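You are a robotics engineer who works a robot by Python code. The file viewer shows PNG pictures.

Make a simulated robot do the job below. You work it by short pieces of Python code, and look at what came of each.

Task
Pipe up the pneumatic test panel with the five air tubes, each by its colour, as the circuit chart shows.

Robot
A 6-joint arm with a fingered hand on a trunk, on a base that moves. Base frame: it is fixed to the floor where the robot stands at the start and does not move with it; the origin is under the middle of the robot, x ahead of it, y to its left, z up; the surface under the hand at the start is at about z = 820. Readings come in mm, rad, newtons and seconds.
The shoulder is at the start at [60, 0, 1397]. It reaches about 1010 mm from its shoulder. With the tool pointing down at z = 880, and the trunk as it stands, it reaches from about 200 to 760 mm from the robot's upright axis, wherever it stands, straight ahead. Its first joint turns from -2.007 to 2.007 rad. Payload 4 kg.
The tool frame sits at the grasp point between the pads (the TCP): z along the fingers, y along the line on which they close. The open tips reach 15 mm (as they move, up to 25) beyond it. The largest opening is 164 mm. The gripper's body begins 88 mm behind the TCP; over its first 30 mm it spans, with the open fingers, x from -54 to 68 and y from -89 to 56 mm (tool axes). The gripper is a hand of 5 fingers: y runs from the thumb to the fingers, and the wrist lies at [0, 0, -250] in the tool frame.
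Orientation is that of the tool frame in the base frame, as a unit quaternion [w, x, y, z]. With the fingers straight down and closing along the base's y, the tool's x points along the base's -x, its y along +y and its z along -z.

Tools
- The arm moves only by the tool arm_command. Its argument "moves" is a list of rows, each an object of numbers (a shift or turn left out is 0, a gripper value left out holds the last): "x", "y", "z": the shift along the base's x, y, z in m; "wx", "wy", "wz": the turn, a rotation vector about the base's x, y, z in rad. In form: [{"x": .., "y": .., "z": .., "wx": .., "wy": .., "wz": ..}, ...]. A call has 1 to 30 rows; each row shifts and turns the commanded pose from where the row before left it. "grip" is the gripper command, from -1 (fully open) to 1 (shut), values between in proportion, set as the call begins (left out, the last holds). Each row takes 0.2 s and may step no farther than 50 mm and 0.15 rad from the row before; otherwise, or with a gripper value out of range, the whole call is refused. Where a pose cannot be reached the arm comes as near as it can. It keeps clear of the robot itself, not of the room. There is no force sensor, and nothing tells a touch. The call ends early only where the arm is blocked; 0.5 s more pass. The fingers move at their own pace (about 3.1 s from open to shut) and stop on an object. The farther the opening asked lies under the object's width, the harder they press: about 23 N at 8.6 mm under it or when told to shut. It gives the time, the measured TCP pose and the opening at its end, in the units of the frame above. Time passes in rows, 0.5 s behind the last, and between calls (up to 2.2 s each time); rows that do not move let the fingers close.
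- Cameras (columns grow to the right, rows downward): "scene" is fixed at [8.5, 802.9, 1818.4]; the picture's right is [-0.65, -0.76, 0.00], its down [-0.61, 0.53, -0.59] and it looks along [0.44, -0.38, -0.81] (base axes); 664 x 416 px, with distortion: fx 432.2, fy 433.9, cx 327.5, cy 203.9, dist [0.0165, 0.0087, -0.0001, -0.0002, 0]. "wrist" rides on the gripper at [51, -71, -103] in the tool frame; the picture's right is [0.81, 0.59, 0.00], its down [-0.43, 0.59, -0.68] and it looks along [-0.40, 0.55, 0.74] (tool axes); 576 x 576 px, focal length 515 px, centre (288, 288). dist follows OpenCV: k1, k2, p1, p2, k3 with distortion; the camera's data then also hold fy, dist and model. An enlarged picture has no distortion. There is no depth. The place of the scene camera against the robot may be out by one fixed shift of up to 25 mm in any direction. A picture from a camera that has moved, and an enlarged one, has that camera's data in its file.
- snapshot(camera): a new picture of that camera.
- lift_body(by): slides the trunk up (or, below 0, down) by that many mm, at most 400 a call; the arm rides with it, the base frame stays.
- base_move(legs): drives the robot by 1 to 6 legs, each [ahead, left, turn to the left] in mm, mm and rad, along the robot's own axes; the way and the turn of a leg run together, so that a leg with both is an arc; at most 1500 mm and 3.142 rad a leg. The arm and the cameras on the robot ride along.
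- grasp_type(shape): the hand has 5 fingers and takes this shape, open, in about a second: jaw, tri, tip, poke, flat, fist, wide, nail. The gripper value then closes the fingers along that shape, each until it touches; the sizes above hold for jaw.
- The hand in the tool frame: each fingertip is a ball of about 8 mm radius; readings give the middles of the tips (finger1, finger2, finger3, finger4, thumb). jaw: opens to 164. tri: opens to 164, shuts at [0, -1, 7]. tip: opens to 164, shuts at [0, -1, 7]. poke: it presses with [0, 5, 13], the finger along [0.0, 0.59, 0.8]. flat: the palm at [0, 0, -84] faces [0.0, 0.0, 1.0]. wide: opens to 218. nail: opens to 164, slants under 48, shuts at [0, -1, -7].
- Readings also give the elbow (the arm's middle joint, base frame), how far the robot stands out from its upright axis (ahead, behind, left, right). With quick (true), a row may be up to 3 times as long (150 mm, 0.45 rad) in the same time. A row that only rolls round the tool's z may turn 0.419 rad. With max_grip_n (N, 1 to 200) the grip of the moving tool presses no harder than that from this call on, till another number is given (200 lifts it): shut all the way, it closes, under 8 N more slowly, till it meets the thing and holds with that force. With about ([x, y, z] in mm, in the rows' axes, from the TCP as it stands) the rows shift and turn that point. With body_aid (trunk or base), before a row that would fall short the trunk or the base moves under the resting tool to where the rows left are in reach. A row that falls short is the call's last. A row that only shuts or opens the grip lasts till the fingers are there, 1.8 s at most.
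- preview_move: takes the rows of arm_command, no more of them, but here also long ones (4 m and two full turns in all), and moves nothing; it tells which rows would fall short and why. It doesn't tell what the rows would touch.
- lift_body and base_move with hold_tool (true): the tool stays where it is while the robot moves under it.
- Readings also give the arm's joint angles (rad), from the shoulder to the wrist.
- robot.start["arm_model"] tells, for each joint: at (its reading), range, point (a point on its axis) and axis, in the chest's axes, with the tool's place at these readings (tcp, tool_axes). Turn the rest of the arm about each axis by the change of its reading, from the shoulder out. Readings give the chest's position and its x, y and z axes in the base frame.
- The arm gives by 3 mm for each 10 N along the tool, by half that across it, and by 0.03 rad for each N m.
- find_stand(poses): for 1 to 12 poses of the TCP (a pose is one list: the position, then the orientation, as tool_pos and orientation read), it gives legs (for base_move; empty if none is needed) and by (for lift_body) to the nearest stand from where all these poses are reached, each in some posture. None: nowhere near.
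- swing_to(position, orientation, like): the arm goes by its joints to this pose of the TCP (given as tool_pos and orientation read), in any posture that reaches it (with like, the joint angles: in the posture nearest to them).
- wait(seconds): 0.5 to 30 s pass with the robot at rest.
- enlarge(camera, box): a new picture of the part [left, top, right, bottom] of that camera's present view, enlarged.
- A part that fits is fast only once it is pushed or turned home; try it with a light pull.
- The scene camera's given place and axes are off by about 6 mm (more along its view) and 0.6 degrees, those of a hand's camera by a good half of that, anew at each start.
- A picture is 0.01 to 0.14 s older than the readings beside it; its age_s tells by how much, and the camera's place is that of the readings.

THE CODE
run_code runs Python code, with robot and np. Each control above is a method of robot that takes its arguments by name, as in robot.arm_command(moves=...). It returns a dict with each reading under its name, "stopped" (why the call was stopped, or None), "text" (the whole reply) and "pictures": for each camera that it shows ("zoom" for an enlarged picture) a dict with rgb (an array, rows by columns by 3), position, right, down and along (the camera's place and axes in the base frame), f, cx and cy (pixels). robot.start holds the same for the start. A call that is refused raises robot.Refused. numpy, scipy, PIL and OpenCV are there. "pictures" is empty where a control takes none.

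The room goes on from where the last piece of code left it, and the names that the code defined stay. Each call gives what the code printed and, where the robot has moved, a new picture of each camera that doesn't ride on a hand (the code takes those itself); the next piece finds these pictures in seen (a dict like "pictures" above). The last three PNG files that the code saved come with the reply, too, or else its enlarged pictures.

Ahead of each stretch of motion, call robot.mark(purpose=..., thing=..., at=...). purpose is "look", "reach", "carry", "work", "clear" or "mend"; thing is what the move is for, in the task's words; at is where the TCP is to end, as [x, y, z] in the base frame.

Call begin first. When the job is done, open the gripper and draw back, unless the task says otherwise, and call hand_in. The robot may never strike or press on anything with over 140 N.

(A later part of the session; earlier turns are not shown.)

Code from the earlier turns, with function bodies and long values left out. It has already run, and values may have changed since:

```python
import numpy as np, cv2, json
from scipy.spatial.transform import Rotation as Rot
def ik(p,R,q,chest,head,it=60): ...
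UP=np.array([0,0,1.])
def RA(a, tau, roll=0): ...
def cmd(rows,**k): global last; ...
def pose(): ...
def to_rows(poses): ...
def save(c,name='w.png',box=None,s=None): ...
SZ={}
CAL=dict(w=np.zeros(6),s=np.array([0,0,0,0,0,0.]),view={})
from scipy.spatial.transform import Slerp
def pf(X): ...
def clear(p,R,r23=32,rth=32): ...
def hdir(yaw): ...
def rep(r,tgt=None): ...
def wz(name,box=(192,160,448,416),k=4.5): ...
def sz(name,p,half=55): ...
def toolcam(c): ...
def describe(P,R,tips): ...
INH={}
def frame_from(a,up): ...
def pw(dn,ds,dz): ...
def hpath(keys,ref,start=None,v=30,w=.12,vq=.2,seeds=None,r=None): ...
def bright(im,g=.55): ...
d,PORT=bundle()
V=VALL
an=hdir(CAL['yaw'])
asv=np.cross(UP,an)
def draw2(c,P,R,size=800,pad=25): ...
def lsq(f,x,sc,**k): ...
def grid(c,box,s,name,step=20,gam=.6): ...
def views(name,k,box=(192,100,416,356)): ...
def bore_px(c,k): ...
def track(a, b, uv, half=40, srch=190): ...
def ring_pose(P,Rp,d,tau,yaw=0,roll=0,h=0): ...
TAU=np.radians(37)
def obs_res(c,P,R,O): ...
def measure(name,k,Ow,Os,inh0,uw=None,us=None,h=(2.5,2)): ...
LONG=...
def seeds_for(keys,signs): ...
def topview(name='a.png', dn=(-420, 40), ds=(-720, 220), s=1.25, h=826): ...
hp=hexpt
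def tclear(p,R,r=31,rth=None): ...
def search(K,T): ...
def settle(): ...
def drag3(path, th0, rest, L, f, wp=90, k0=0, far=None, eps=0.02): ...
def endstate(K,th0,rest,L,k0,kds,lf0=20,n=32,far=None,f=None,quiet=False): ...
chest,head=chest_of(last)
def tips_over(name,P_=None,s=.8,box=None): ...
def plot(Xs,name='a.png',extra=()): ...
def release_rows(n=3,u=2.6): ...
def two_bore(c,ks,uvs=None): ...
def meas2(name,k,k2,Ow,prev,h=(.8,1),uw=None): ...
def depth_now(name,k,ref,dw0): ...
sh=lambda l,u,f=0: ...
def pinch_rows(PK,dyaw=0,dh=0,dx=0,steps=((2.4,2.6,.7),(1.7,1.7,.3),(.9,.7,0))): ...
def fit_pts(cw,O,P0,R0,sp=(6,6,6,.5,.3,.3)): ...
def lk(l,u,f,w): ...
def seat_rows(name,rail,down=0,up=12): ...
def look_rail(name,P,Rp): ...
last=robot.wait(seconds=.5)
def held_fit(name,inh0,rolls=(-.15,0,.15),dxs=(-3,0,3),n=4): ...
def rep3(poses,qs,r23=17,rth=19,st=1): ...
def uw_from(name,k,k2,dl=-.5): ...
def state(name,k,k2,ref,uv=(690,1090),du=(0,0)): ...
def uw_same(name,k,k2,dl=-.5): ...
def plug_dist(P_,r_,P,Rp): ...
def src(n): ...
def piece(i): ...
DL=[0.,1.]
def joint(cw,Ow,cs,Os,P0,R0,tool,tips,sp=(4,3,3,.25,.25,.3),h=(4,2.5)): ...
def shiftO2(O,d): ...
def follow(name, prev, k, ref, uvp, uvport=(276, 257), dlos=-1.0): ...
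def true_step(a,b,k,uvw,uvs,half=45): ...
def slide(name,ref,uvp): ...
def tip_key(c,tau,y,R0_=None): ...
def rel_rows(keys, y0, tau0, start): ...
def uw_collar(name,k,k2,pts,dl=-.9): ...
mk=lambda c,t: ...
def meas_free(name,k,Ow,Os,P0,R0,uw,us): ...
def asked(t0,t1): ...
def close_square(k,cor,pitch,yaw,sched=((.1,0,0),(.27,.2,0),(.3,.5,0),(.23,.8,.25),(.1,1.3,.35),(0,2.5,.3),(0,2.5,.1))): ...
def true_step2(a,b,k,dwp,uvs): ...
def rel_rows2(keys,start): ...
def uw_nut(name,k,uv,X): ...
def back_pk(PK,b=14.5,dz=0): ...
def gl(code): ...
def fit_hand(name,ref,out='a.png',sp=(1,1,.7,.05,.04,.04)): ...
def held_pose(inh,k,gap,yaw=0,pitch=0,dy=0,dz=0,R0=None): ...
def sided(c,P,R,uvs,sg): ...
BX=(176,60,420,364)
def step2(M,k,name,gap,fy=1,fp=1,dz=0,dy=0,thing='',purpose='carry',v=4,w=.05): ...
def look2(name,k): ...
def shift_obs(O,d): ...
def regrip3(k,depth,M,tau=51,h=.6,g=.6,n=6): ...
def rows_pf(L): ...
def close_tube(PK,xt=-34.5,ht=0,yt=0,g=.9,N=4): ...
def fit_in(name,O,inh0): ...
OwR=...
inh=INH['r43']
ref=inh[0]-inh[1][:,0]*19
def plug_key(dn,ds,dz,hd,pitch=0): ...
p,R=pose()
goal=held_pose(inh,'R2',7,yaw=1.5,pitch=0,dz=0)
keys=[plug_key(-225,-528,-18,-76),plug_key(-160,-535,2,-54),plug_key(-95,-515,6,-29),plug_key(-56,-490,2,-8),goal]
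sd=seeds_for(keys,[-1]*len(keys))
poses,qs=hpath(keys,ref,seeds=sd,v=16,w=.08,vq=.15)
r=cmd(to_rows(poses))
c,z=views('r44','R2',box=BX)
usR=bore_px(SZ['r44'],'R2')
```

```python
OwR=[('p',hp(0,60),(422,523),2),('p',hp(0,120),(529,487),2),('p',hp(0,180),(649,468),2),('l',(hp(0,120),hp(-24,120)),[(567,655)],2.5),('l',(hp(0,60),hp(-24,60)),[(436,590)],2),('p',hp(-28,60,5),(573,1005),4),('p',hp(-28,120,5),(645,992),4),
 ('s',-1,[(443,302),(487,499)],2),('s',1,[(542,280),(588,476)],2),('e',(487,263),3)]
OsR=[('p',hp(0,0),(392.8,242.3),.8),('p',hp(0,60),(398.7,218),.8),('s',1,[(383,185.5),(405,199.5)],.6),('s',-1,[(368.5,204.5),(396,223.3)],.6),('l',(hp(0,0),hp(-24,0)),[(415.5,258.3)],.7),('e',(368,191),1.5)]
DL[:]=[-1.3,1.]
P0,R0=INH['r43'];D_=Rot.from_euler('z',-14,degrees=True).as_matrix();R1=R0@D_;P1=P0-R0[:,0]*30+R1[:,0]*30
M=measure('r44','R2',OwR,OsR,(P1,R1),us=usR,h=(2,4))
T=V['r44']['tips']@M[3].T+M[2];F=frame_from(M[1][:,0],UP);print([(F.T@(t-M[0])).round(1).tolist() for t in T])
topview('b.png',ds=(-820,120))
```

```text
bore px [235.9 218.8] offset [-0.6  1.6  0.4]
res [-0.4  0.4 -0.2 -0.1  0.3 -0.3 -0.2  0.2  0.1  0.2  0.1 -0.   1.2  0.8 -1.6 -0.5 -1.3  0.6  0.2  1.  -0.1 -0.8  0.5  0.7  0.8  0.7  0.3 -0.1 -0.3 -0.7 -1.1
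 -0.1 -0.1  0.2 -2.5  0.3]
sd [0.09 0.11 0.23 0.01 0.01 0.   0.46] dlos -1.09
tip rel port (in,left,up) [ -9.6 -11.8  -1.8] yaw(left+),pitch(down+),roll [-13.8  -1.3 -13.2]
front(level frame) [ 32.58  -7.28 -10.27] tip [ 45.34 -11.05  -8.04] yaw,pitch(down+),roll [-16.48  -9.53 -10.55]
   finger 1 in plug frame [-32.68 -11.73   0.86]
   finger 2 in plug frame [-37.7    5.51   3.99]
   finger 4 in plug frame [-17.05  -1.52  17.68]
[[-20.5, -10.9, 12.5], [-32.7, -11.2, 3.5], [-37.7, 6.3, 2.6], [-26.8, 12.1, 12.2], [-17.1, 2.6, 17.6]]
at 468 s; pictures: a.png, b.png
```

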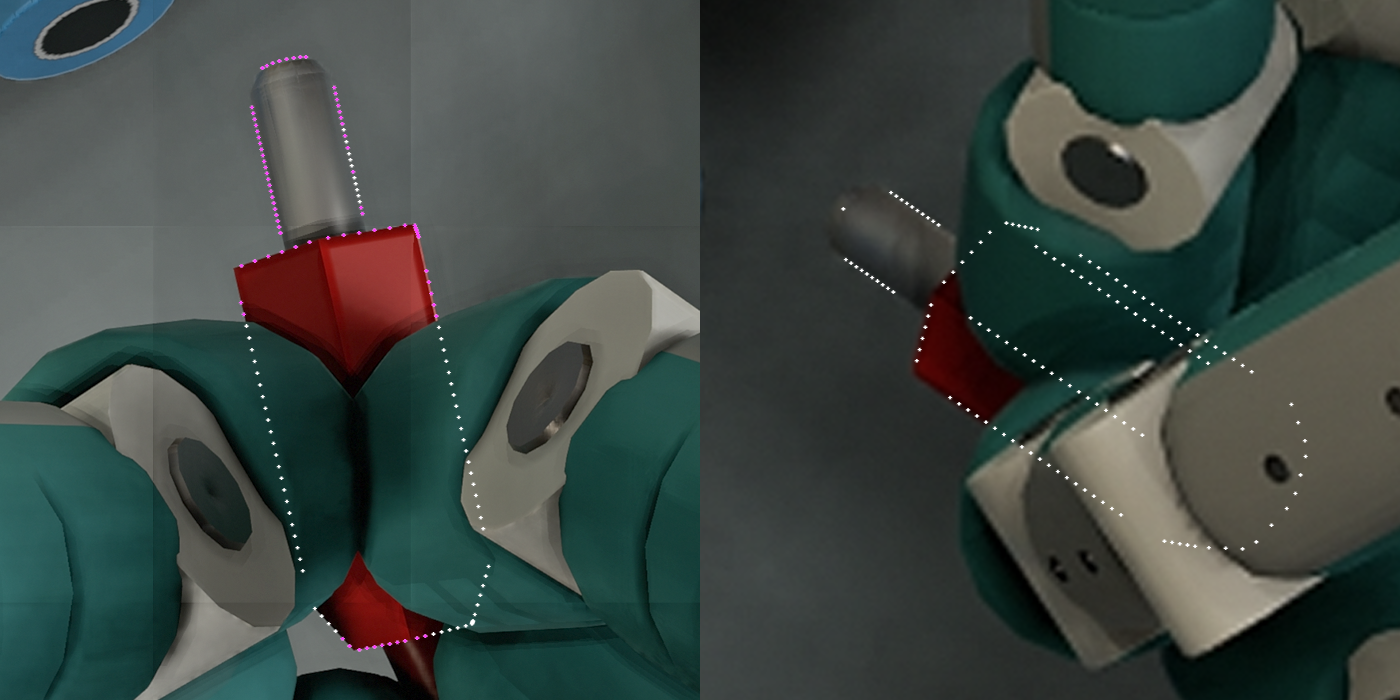

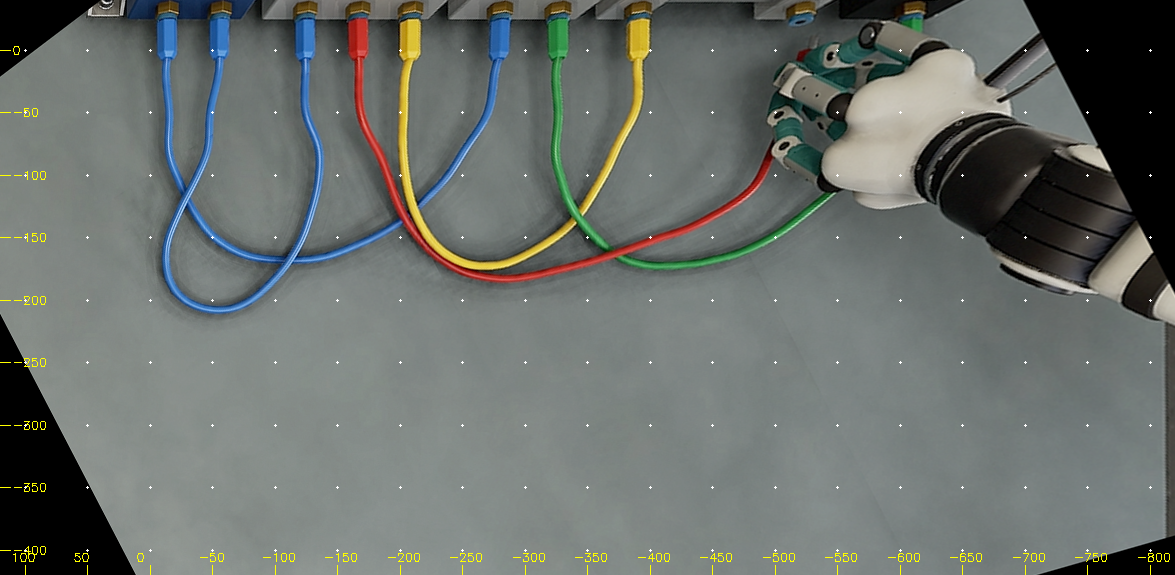

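```python
def look2(name,k):
    c,z=views(name,k,box=BX);grid(c,(180,130,730,700),1.75,'a.png',20,.7);grid(z,(280,165,400,275),8,'b.png',5,.7);print('bores',bore_px(c,k),bore_px(z,k))
step2(M,'R2','r45',3,fy=.55,fp=0,dz=-.4,dy=.8,thing='red tube',v=5)
```

```text
asked [5.7 6.7 1.4] [[12.0, -4.1, 7.1], [8.0, 9.9, 6.8], [-8.6, 10.4, 6.5], [-11.9, -4.2, 7.7], [0.0, -12.8, 7.4]] 8.2
bores [469.89 223.69] None
at 469 s; pictures: scene, a.png, b.png
```

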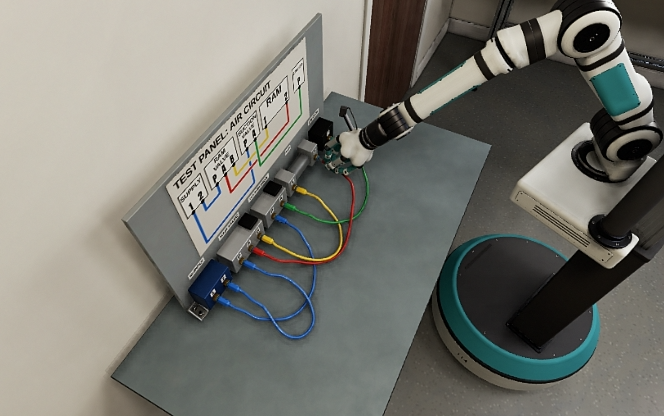

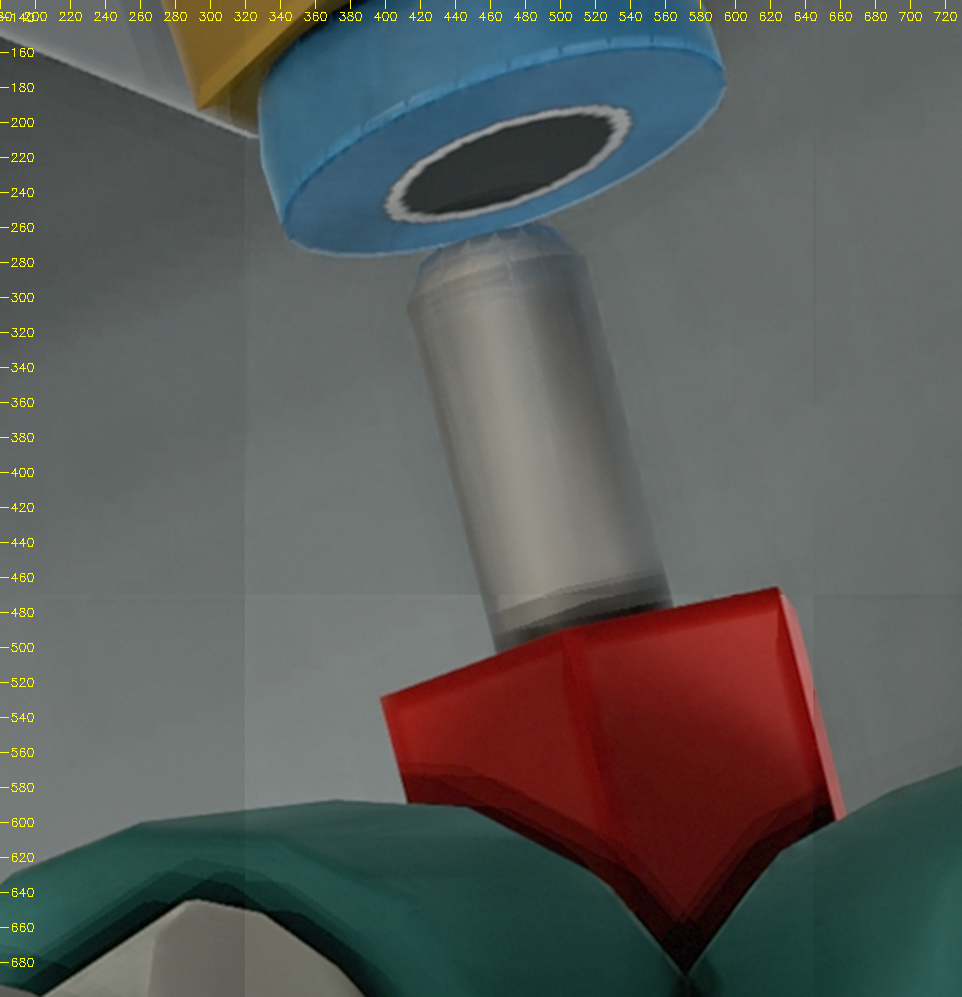

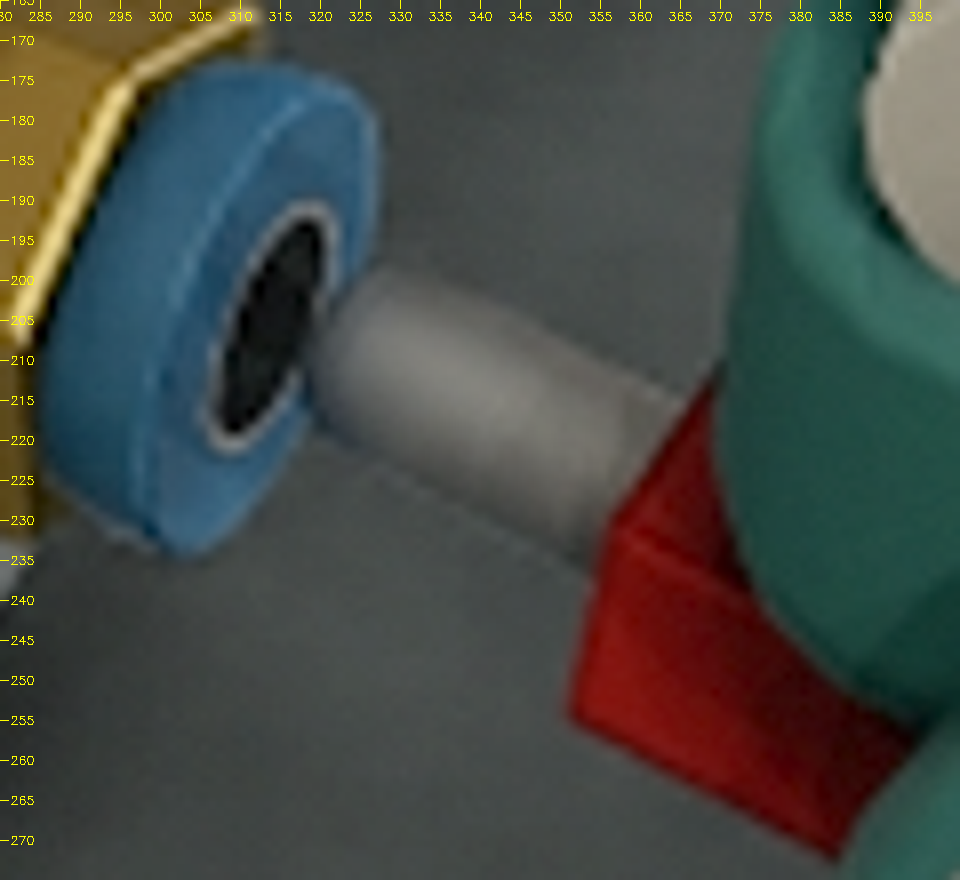

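```python
tr,s_=track('r44','r45',(590,985),36,40);print(tr,s_)
OwR=[('p',hp(0,60),(397,529),2),('p',hp(0,120),(503,490),2),('p',hp(0,180),(625,466),2),('l',(hp(0,120),hp(-24,120)),[(532,615)],4),('l',(hp(0,60),hp(-24,60)),[(413,589)],2),('p',hp(-28,60,5),np.array([573,1005])+tr-[590,985],4),('p',hp(-28,120,5),np.array([645,992])+tr-[590,985],4),
 ('s',-1,[(412,305),(463,501)],2),('s',1,[(514,279),(564,476)],2),('e',(458,264),3)]
OsR=[('p',hp(0,0),(350.8,254.6),.8),('p',hp(0,60),(356,229.8),.8),('s',1,[(332,198.3),(364,214.5)],.6),('s',-1,[(322,220.5),(353,236.6)],.6),('l',(hp(0,0),hp(-24,0)),[(384.5,272.6)],.7),('e',(318.7,208),1.5)]
M=measure('r45','R2',OwR,OsR,INH['r44'],us=usR,h=(2.5,4))
T=V['r45']['tips']@M[3].T+M[2];F=frame_from(M[1][:,0],UP);print([(F.T@(t-M[0])).round(1).tolist() for t in T],last['joint angles'])
```

```text
[583 988] 0.98
bore px [469.9 223.7] offset [-0.4  1.1  0.2]
res [ 0.2  0.4 -0.2  0.1 -0.1 -0.1  0.7 -0.  -0.2  0.2 -0.4 -0.4  0.6  0.6 -0.6 -0.7 -1.4  0.6  0.3  0.9  0.3 -0.4 -0.   0.6  0.5  0.7 -0.8 -0.  -0.1  0.5 -0.1
 -0.1  0.1  0.5 -2.4  0.3]
sd [0.08 0.14 0.19 0.01 0.01 0.01 0.51] dlos -0.8
tip rel port (in,left,up) [-2.4  0.9  2. ] yaw(left+),pitch(down+),roll [ -4.9  -2.6 -14.1]
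front(level frame) [32.69 -6.46 -8.93] tip [45.5  -9.92 -6.4 ] yaw,pitch(down+),roll [-15.12 -10.79 -11.68]
   finger 1 in plug frame [-32.85 -10.92   1.07]
   finger 2 in plug frame [-37.66   4.48   5.02]
   finger 4 in plug frame [-16.77  -2.01  16.61]
[[-20.7, -11.3, 11.6], [-32.8, -10.3, 3.7], [-37.7, 5.6, 3.8], [-26.4, 11.9, 11.4], [-16.8, 2.1, 16.6]] [-0.82, 0.574, 0.0, 1.773, 2.232, -0.22, 1.112]
at 469 s; pictures: a.png
```

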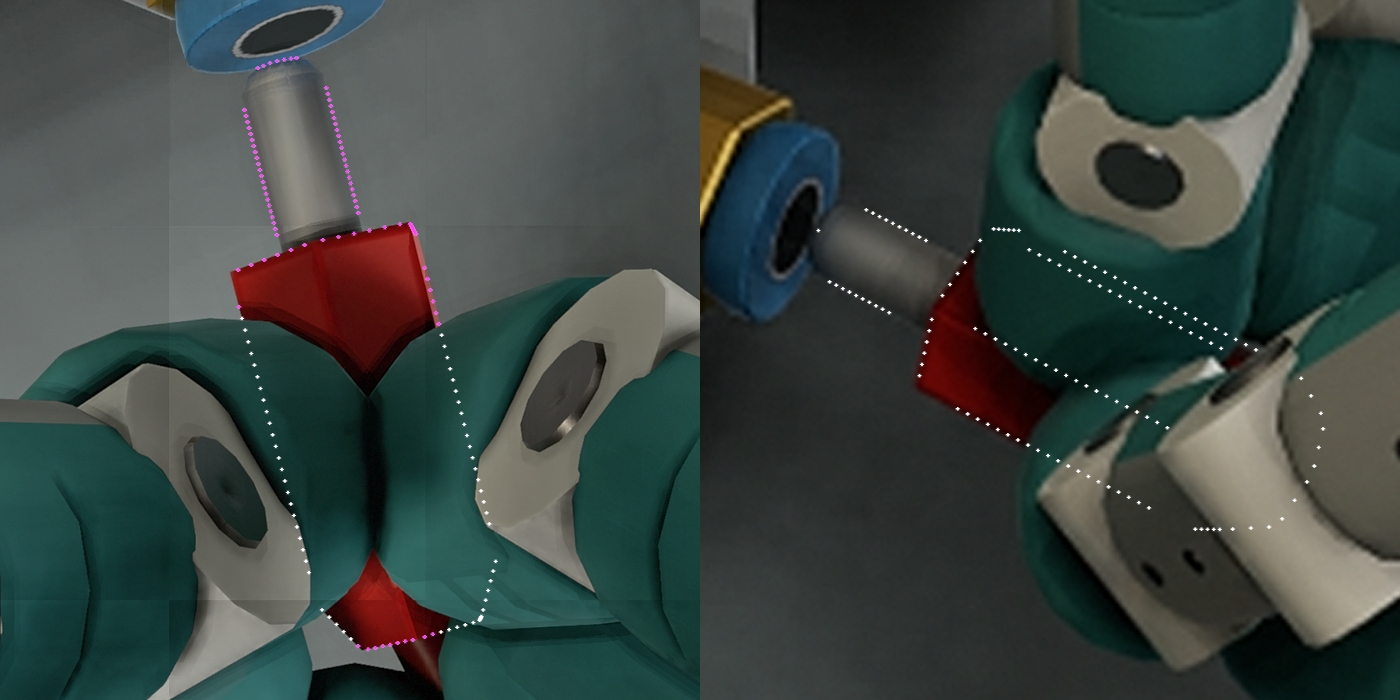

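```python
p,R=pose();robot.mark(purpose='carry',thing='red tube into '+LONG['R2'],at=(p+an*5.7-UP*1).tolist())
r=cmd(rows_pf([(.7,-.5,-.8),(1.6,-.2,-.3),(1.8,-.1,0),(1.6,-.3,0)]));print(r['fingertips'],pf(pose()[0])-pf(p));settle();look2('r46','R2')
```

```text
[[12.0, -4.1, 7.1], [8.0, 9.9, 6.8], [-7.8, 10.3, 6.9], [-11.9, -4.2, 7.7], [0.0, -12.8, 7.4]] [[ 5.3  -0.39 -1.99]]
bores None None
at 470 s; pictures: scene, a.png, b.png
```

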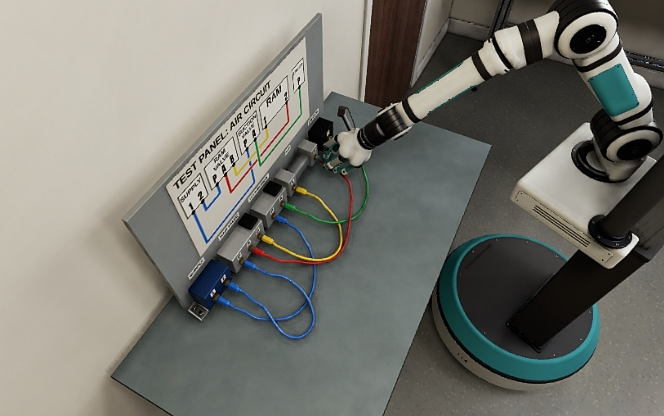

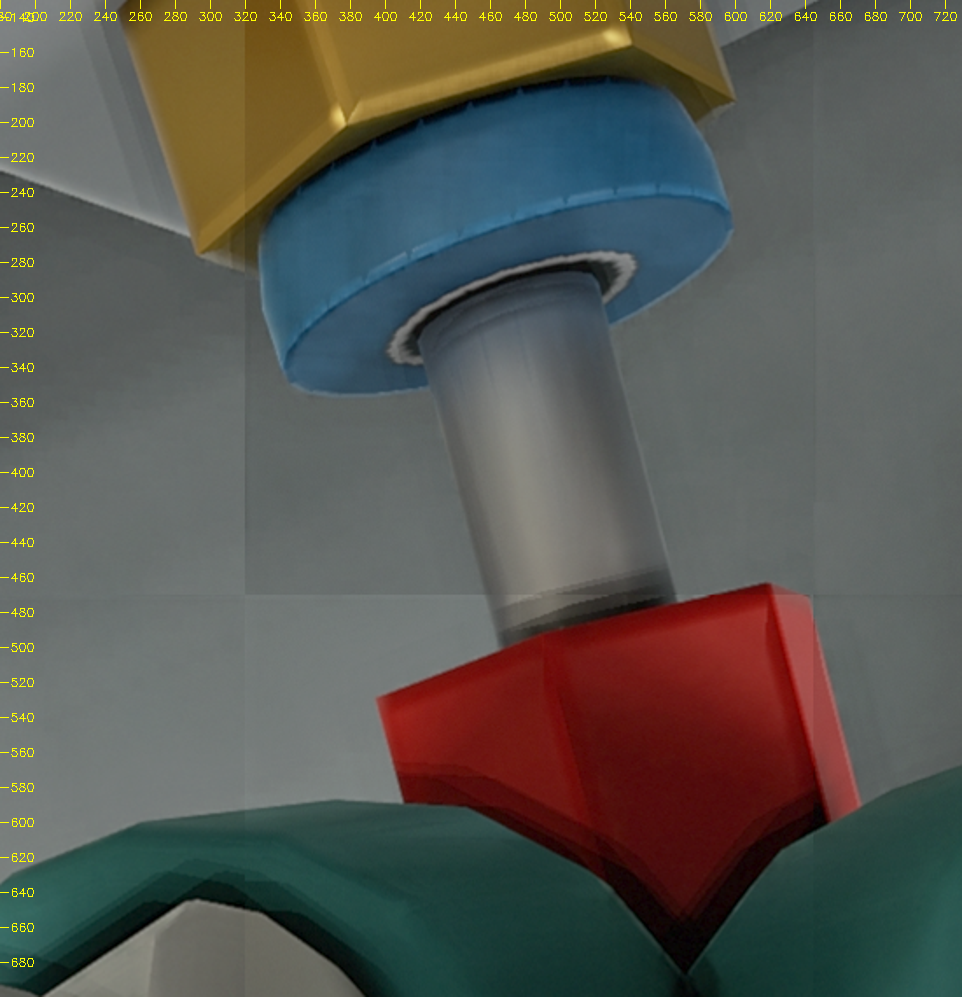

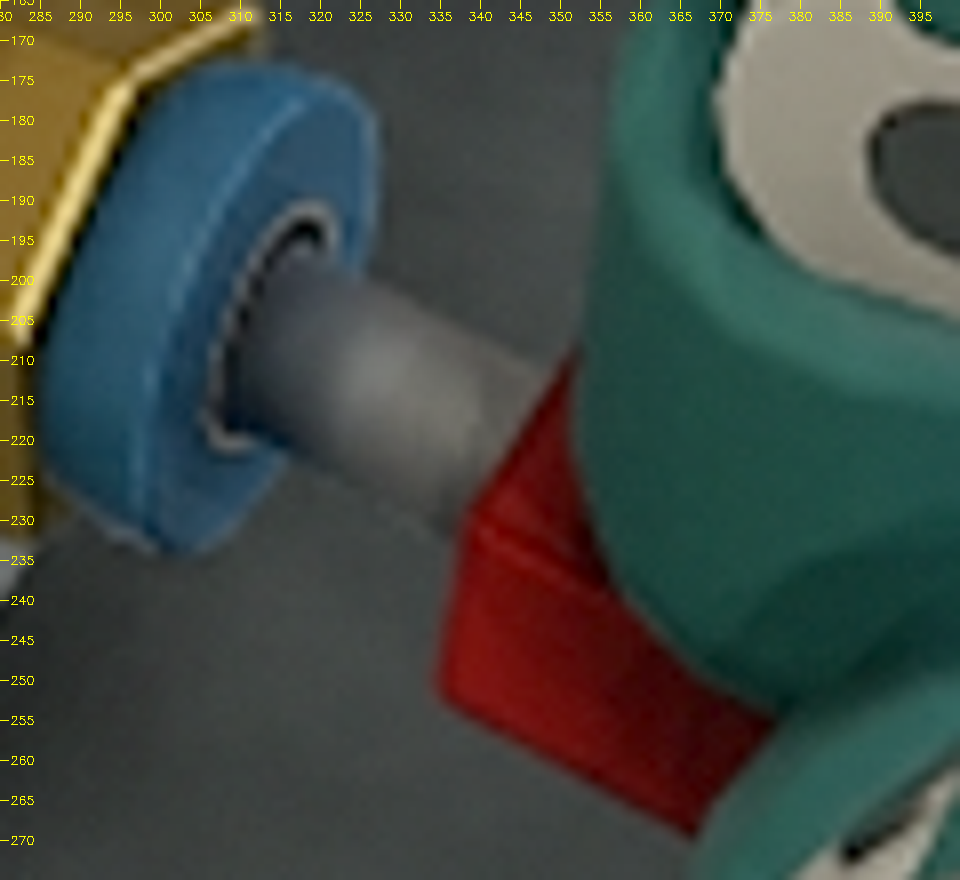

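```python
tr,s_=track('r45','r46',(583,988),36,40);print(tr,s_)
OwR=[('p',hp(0,60),(395,529),2),('p',hp(0,120),(491,491),2),('p',hp(0,180),(620,463),2),('p',hp(0,240),(642,471),2),('l',(hp(0,180),hp(-24,180)),[(653,598)],2.5),('l',(hp(0,60),hp(-24,60)),[(411,589)],2),('p',hp(-28,60,5),np.array([573,1005])+tr-[590,985],5),
 ('s',-1,[(420,330),(465,499)],2),('s',1,[(523,295),(567,473)],2)]
OsR=[('p',hp(0,0),(334.6,252),.8),('p',hp(0,60),(338.3,228.8),.8),('s',1,[(326,199.6),(348,211.4)],.6),('s',-1,[(316,221.8),(336,232.5)],.6),('l',(hp(0,0),hp(-24,0)),[(366.5,270)],.7)]
M=measure('r46','R2',OwR,OsR,INH['r45'],uw=(472,306.5),us=usR,h=(3,4))
T=V['r46']['tips']@M[3].T+M[2];F=frame_from(M[1][:,0],UP);print([(F.T@(t-M[0])).round(1).tolist() for t in T],last['joint angles'])
grid(V['r46'],(460,840,800,1200),2.4,'b.png',20,.7);
```

```text
[590 984] 0.86
bore px [472.  306.5] offset [-0.8  0.8  0. ]
res [ 0.2  0.   0.1  0.4 -0.4 -0.6 -0.3  0.1  0.5  0.3 -1.   0.2  0.2  0.2  0.4 -0.8 -0.3  0.1  0.2  0.7 -0.5 -0.6  0.5  0.5  0.8  0.  -0.2  0.1 -0.4 -0.1 -0.
  1.  -2.4  0.2]
sd [0.07 0.14 0.19 0.01 0.01 0.01 0.61] dlos -0.28
tip rel port (in,left,up) [ 2.7 -0.   0.1] yaw(left+),pitch(down+),roll [ -4.9  -4.  -20.4]
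front(level frame) [32.69 -6.88 -8.45] tip [ 45.42 -10.36  -5.62] yaw,pitch(down+),roll [-15.28 -12.12 -17.89]
   finger 1 in plug frame [-32.94 -10.76   0.28]
   finger 2 in plug frame [-37.28   3.52   5.48]
   finger 4 in plug frame [-16.59  -3.44  16.36]
[[-20.6, -10.9, 11.7], [-32.9, -10.0, 4.0], [-37.3, 5.2, 3.9], [-26.3, 12.3, 11.5], [-16.6, 2.5, 16.5]] [-0.817, 0.588, 0.0, 1.756, 2.251, -0.22, 1.087]
at 470 s; pictures: a.png, b.png
```

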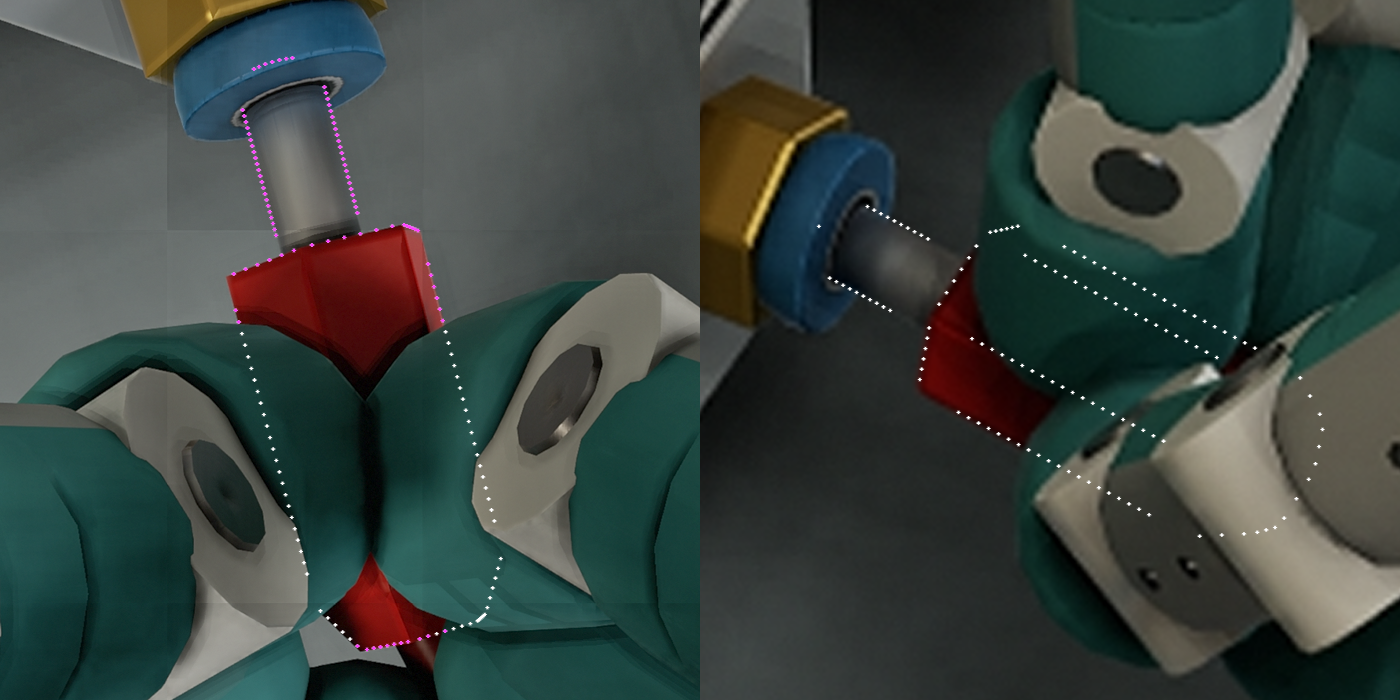

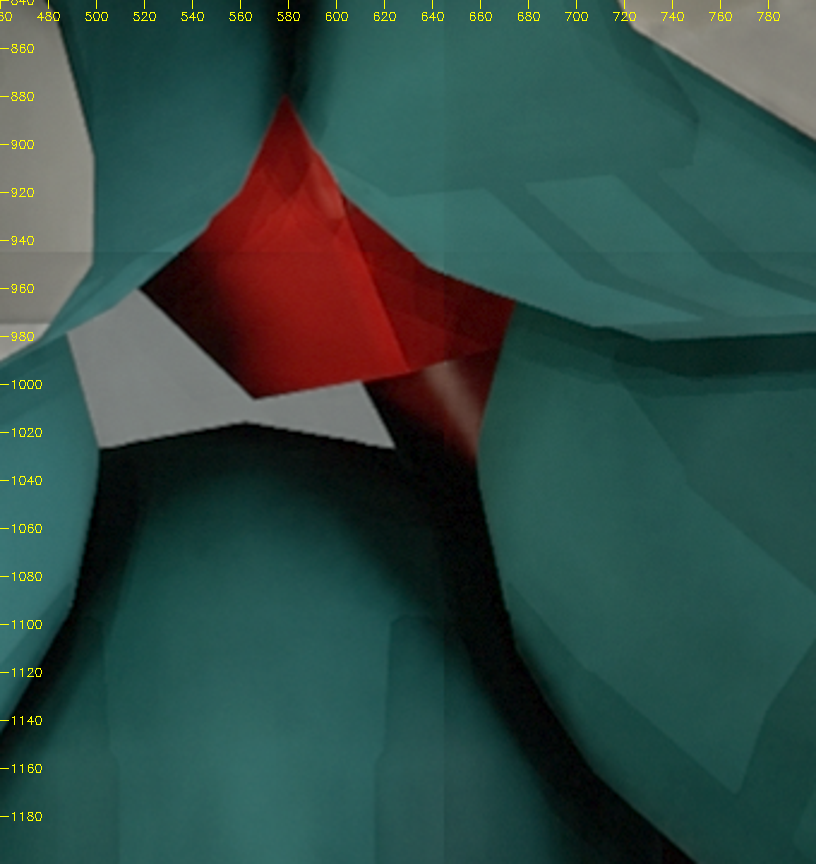

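```python
p,R=pose();robot.mark(purpose='carry',thing='red tube into '+LONG['R2'],at=(p+an*5.8-asv*2.8+UP*2).tolist())
r=cmd(rows_pf([(1.3,-.9,.7),(1.6,-.9,.7),(1.6,-.7,.4),(1.4,-.3,.1)]));print(r['fingertips'],pf(pose()[0])-pf(p));settle();look2('r47','R2');grid(V['r47'],(460,840,800,1200),2.4,'c.png',20,.7);
```

```text
[[12.0, -4.1, 7.1], [6.9, 11.2, 7.6], [-7.8, 11.4, 7.6], [-11.9, -4.2, 7.7], [0.0, -12.8, 7.4]] [[ 4.23 -2.65  0.05]]
bores None None
at 471 s; pictures: scene, a.png, b.png, c.png
```

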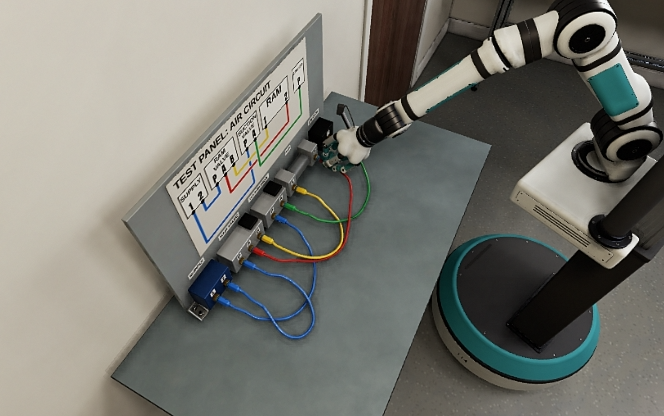

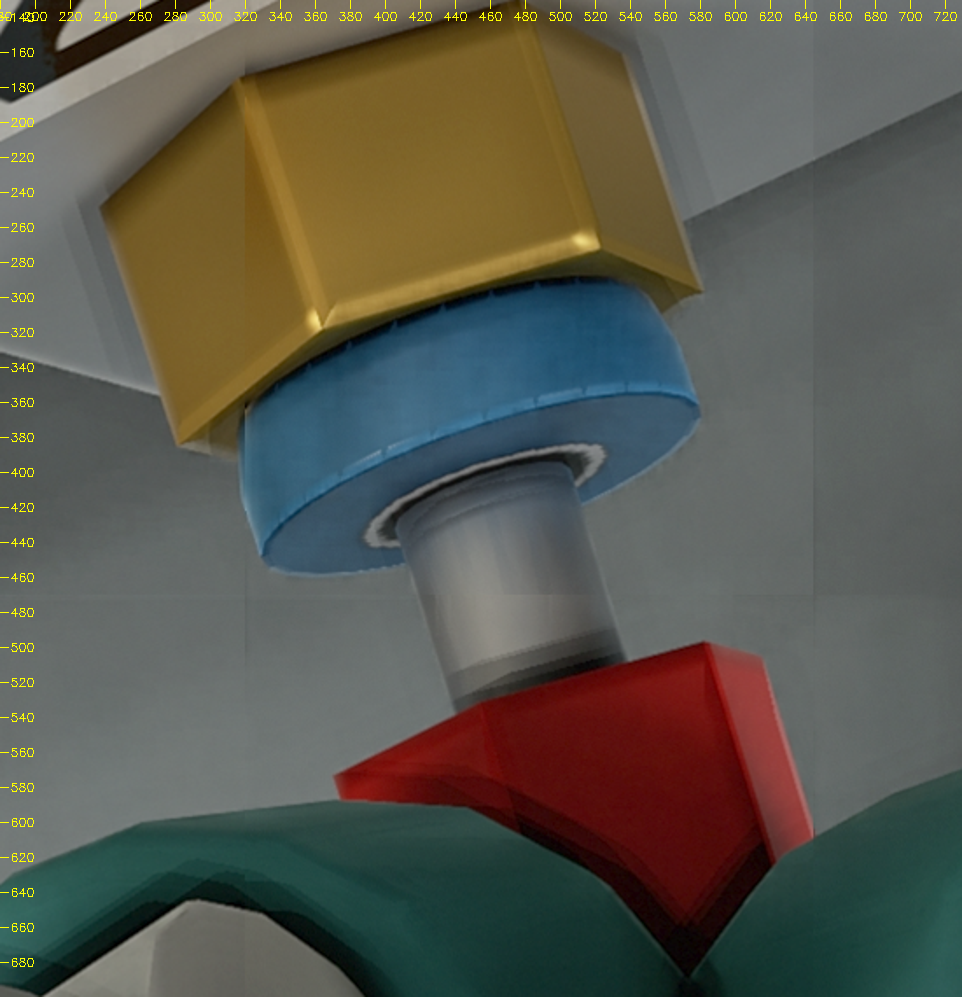

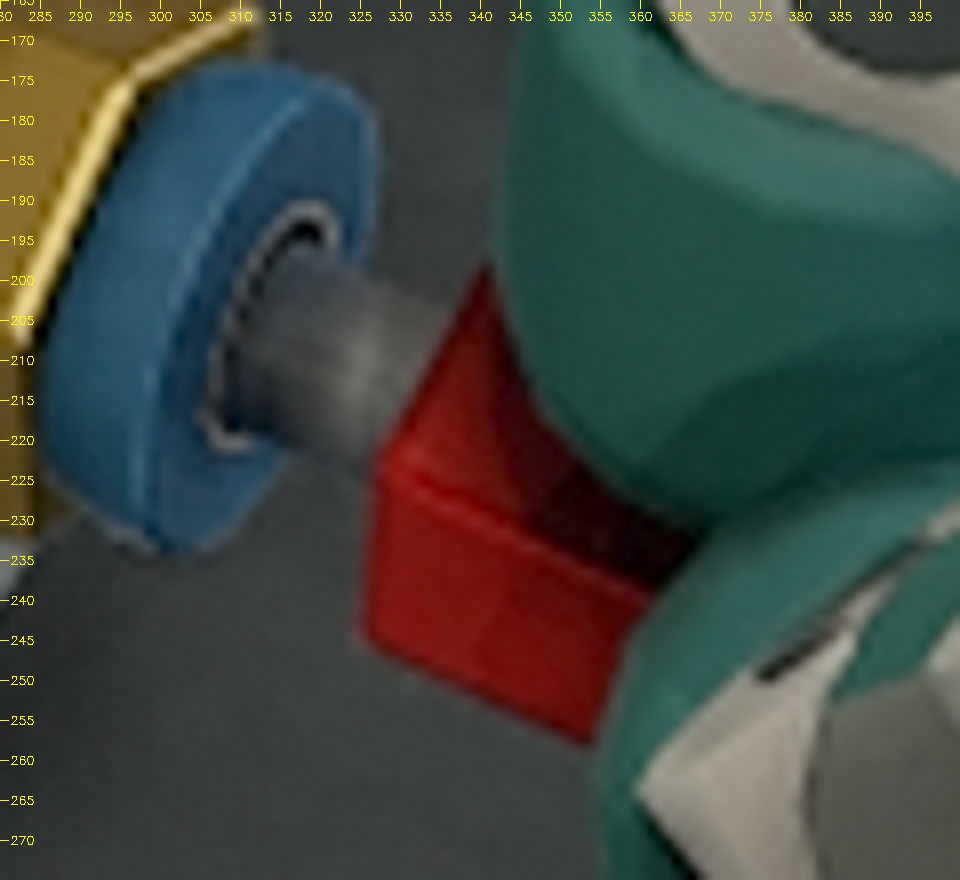

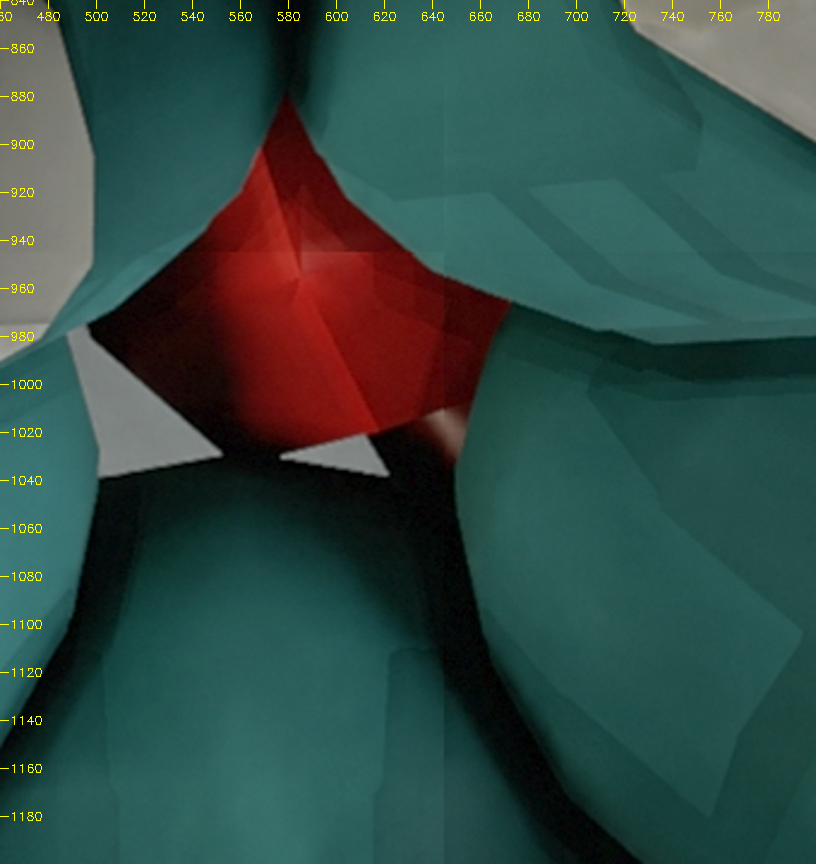

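```python
OwR=[('p',hp(0,60),(370,574),2),('p',hp(0,120),(455,531),2),('p',hp(0,180),(584,497),2),('p',hp(0,240),(615,506),2),('l',(hp(0,180),hp(-24,180)),[(624,622)],2.5),('l',(hp(0,240),hp(-24,240)),[(645,608)],2),('p',hp(-24,120),(586,957),4),('p',hp(-28,120,5),(618,1020),4),('p',hp(-24,60),(497,978),4),
 ('s',-1,[(406,433),(440,536)],2),('s',1,[(507,404),(538,508)],2)]
OsR=[('p',hp(0,0),(324.8,245),.8),('p',hp(0,60),(326.6,222.4),.8),('p',hp(0,120),(341,197.5),1.),('s',1,[(326,198.7),(337,203.4)],.6),('s',-1,[(316,221),(325,224.7)],.6),('l',(hp(0,0),hp(-24,0)),[(353.5,258.5)],.7),('l',(hp(0,60),hp(-24,60)),[(361,239.5)],.8)]
M=measure('r47','R2',OwR,OsR,INH['r46'],uw=(456.5,413.5),us=usR,h=(4,4))
T=V['r47']['tips']@M[3].T+M[2];F=frame_from(M[1][:,0],UP);print([(F.T@(t-M[0])).round(1).tolist() for t in T],last['joint angles'])
print('ring centre',pf(M[2]+M[3]@[0,0,7])-pf(PORT['R2']),'hand',Rot.from_matrix(frame_from(an,UP).T@M[3]@RA([1,0,0],0).T).as_euler('ZYX',degrees=True),'dw',pf(PORT['S1']+M[2]-pose()[0]))
```

```text
bore px [456.5 413.5] offset [-0.1  0.5  0.2]
res [-0.2 -0.5  0.2  0.2 -0.3 -0.4  0.1 -0.5 -0.9  0.6  0.2 -0.1  0.1  0.1  0.   1.   0.1  1.1 -0.5 -0.8  0.   0.2  0.8  0.8  0.9 -1.3 -0.5  0.1  0.3  1.1 -0.1
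  0.8 -0.4  0.2  0.4 -0.2  0.   0.2 -0.1 -2.7 -0.3]
sd [0.06 0.14 0.16 0.01 0.01 0.01 0.52] dlos -1.41
tip rel port (in,left,up) [ 6.3 -0.1  0.2] yaw(left+),pitch(down+),roll [ -2.1  -2.8 -23.8]
front(level frame) [32.03 -4.16 -9.39] tip [44.98 -6.99 -6.82] yaw,pitch(down+),roll [-12.33 -11.01 -21.7 ]
   finger 1 in plug frame [-32.9  -10.12  -1.51]
   finger 2 in plug frame [-36.14   3.02   4.24]
   finger 4 in plug frame [-15.41  -6.04  15.85]
[[-20.0, -12.4, 12.0], [-32.9, -9.9, 2.7], [-36.1, 4.5, 2.7], [-24.6, 11.1, 11.7], [-15.4, 0.9, 16.9]] [-0.806, 0.592, 0.0, 1.744, 2.304, -0.22, 1.028]
ring centre [[-33.49   0.     8.06]] hand [ 10.22 -38.55  -0.36] dw [[-0.44  0.04  1.45]]
at 471 s; pictures: a.png
```

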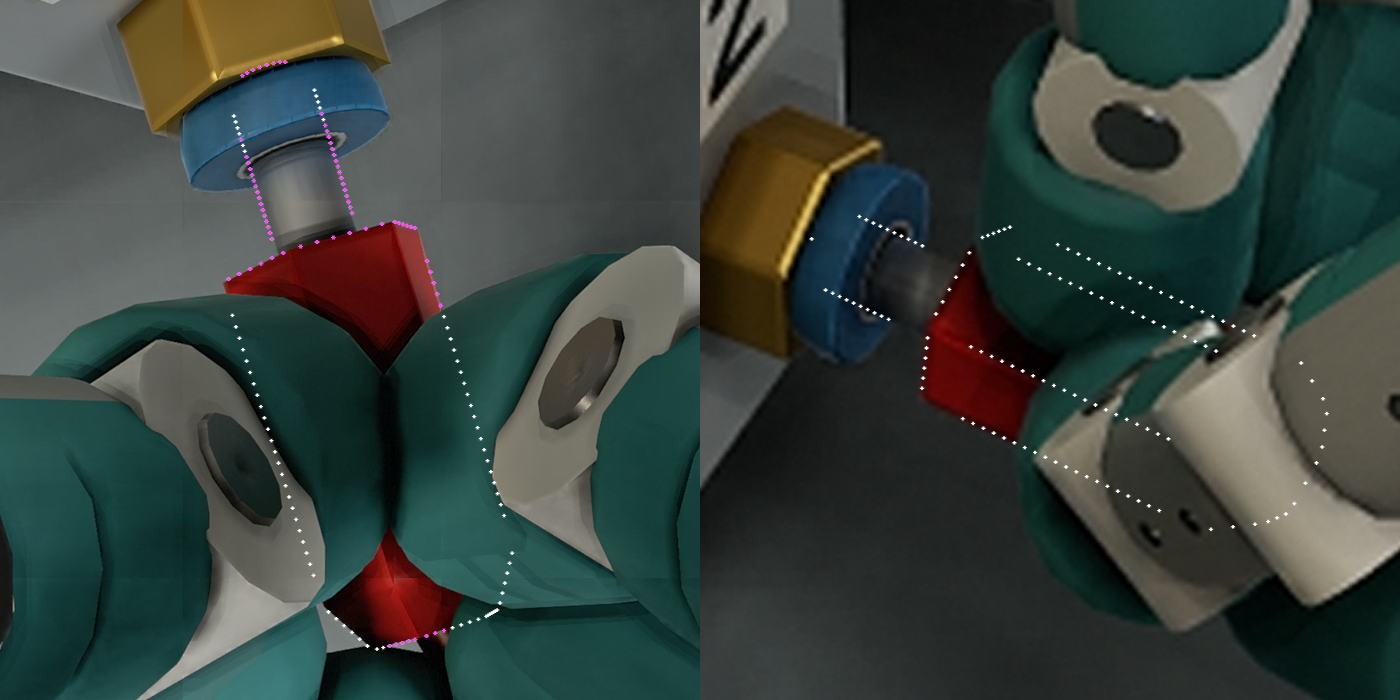

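```python
feed=[(1.2,-.5,.4),(1.0,-.3,.3)]
p=M[2]+an*2.2-asv*.8+UP*.7;R=M[3];k='R2'
Rf=frame_from(an,UP);goal=ring_pose(PORT[k]-an*6.5+asv*1.6,Rf,21.3,51,-3,0,h=-.3)
Sl=Slerp([0,1],Rot.from_matrix([R,goal[1]]));cg=goal[0]+goal[1]@[0,0,7];sm=lambda t:t*t*(3-2*t)
ps=[(p,R),(p+an*1.6+UP*1.0+asv*.6,R),(p+an*2.6+UP*1.6+asv*1.4,R)];c1_=ps[-1][0]+R@[0,0,7];n_=7
for i_ in range(1,n_+1):
    t=i_/n_;Rt=Sl(.6*t+.4*sm(t)).as_matrix();ps.append((c1_+(cg-c1_)*sm(t)-Rt@[0,0,7],Rt))
q=last['joint angles']
for i_,P_ in enumerate(ps):
    q,e=ik(*P_,q,chest,head);rr=min(26.5,12+5*i_);print(q[4:].round(2),round(e,3),clear(*P_,rr,rr),tclear(*P_,rr)[:3] if 0 else '',(pf(P_[0]+P_[1]@[-.588*rr,.809*rr,7])-pf(PORT[k])).round(1))
rowsR=to_rows(ps);t=robot.preview_move(moves=rows_pf(feed)+rowsR)['text'];print(t[:200])
```

```text
[ 2.34 -0.23  0.99] 0.0 (np.float64(16.7), 'th', 'R2')  [[-40.    4.8   2.7]]
[ 2.35 -0.23  0.97] 0.0 (np.float64(13.9), 'th', 'R2')  [[-42.    7.7   1.1]]
[ 2.36 -0.23  0.97] 0.0 (np.float64(9.0), 'th', 'R2')  [[-44.6  10.9  -0.8]]
[ 2.18 -0.23  1.17] 0.0 (np.float64(9.6), 'th', 'R2')  [[-47.2  13.5  -4.1]]
[ 1.96 -0.25  1.42] 0.0 (np.float64(8.9), 'th', 'R2')  [[-46.2  14.3  -6.1]]
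[ 1.74 -0.28  1.68] 0.0 (np.float64(7.8), 'th', 'R2')  [[-45.   15.2  -8.8]]
[ 1.58 -0.32  1.88] 0.0 (np.float64(6.7), 'th', 'R2')  [[-43.7  16.  -11.6]]
[ 1.47 -0.37  2.03] 0.0 (np.float64(5.9), 'th', 'R2')  [[-42.4  16.8 -14.2]]
[ 1.4  -0.42  2.13] 0.0 (np.float64(5.5), 'th', 'R2')  [[-41.3  17.5 -16.1]]
[ 1.36 -0.45  2.19] 0.0 (np.float64(5.7), 'th', 'R2')  [[-40.5  17.9 -17. ]]
every row is in reach
fingertips at the last pose, as now bent (base frame): [[646.0, 255.0, 879.0], [636.0, 257.0, 867.0], [631.0, 271.0, 867.0], [639.0, 278.0, 879.0], [648.0, 268.0, 886.0]]
at 471 s; pictures: scene
```

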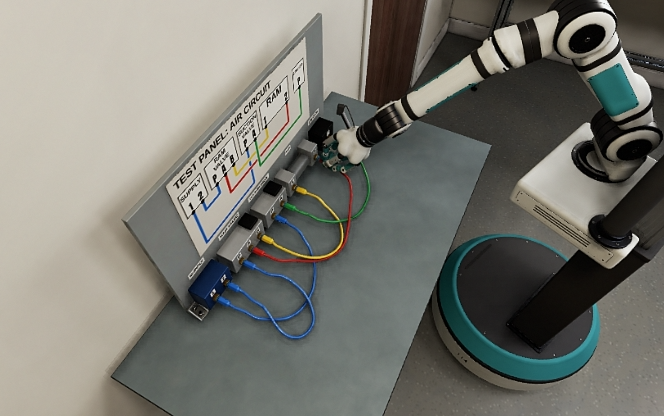

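```python
ps=[(p,R),(p+an*1.6+UP*1.0+asv*.8,R),(p+an*2.4+UP*1.6+asv*1.9,R)];c1_=ps[-1][0]+R@[0,0,7];n_=7
e0=Rot.from_matrix(Rf.T@R@RA([1,0,0],0).T).as_euler('ZYX',degrees=True);e1=Rot.from_matrix(Rf.T@goal[1]@RA([1,0,0],0).T).as_euler('ZYX',degrees=True);print(e0,e1)
for i_ in range(1,n_+1):
    t=i_/n_;ty=sm(min(1,t/.62+.08));tp=.6*t+.4*sm(t);tz=sm(max(0,(t-.15)/.85))
    Rt=Rf@Rot.from_euler('ZYX',e0+(e1-e0)*[ty,tp,tp],degrees=True).as_matrix()@RA([1,0,0],0);d_=Rf.T@(cg-c1_)
    ps.append((c1_+Rf@(d_*[sm(t),sm(t),tz])+asv*1.2*np.sin(np.pi*t)-Rt@[0,0,7],Rt))
q=last['joint angles']
for i_,P_ in enumerate(ps):
    q,e=ik(*P_,q,chest,head);rr=min(26.5,12+5*i_);print(q[4:].round(2),clear(*P_,rr,rr),[(pf(P_[0]+P_[1]@[s_*.588*rr,.809*rr,7])-pf(PORT[k]))[0].round(1).tolist() for s_ in(-1,1)])
rowsR=to_rows(ps);t=robot.preview_move(moves=rows_pf(feed)+rowsR)['text'];print(t[:21])
if t.startswith('every'):
    robot.mark(purpose='carry',thing='red tube into '+LONG['R2'],at=p.tolist());r=cmd(rows_pf(feed));print(r['fingertips'])
    c,z=views('r48','R2',box=BX);save(np.hstack([bright(V[n]['rgb'][250:1150,280:760],.7) for n in('r47','r48')]),'c.png',s=1)
    robot.mark(purpose='reach',thing='grip the red plug to press it home in '+LONG['R2'],at=goal[0].tolist())
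    r=cmd(rowsR,grip=.55,max_grip_n=4);rep(r,goal);settle()
    c=wz('r49',(176,100,420,404),4.5);z=sz('r49',PORT['R2']-an*6,28)
    grid(V['r49'],(300,200,900,1050),1.2,'a.png',20,.6);grid(SZ['r49'],(280,170,460,290),6,'b.png',10,.6)
```

```text
[ 10.22 -38.55  -0.36] [ -3. -51.  -0.]
[ 2.34 -0.23  0.99] (np.float64(16.7), 'th', 'R2') [[-40.0, 4.8, 2.7], [-37.5, -9.1, 2.7]]
[ 2.35 -0.23  0.98] (np.float64(13.9), 'th', 'R2') [[-42.0, 7.9, 1.1], [-38.5, -11.8, 1.2]]
[ 2.36 -0.23  0.97] (np.float64(9.2), 'th', 'R2') [[-44.8, 11.4, -0.8], [-40.3, -14.1, -0.7]]
[ 2.16 -0.26  1.22] (np.float64(10.2), 'th', 'R2') [[-47.0, 15.1, -3.5], [-43.3, -15.9, -3.3]]
[ 1.97 -0.31  1.48] (np.float64(10.1), 'th', 'R2') [[-45.4, 16.9, -4.7], [-44.0, -14.2, -4.6]]
[ 1.82 -0.37  1.69] (np.float64(9.1), 'th', 'R2') [[-43.6, 18.4, -7.2], [-44.3, -12.8, -7.1]]
[ 1.69 -0.4   1.86] (np.float64(7.7), 'th', 'R2') [[-42.3, 18.9, -10.3], [-44.0, -12.2, -10.3]]
[ 1.55 -0.42  2.  ] (np.float64(6.5), 'th', 'R2') [[-41.5, 18.8, -13.4], [-43.2, -12.4, -13.4]]
[ 1.44 -0.43  2.11] (np.float64(5.7), 'th', 'R2') [[-40.9, 18.4, -15.8], [-42.5, -12.7, -15.8]]
[ 1.36 -0.45  2.19] (np.float64(5.7), 'th', 'R2') [[-40.5, 17.9, -17.0], [-42.1, -13.3, -17.0]]
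every row is in reach
[[12.0, -4.1, 7.1], [6.9, 11.2, 7.6], [-7.3, 10.0, 6.1], [-11.9, -4.2, 7.7], [0.0, -12.8, 7.4]]
t 474.5 stop None tcp [687.29   8.41 881.  ] cam-tcp [688.26   7.93 880.99] w 37.2 q [-0.899, 0.649, 0.0, 1.792, 1.347, -0.447, 2.204]
 tips [15.5, 21.5, 6.8] [-15.8, 21.7, 6.1] [0.1, -27.6, 6.3]
 err [2.84 0.81 0.47] rot(mrad) [-1.04 -0.64  7.07]
at 474 s; pictures: scene, c.png, a.png, b.png
```

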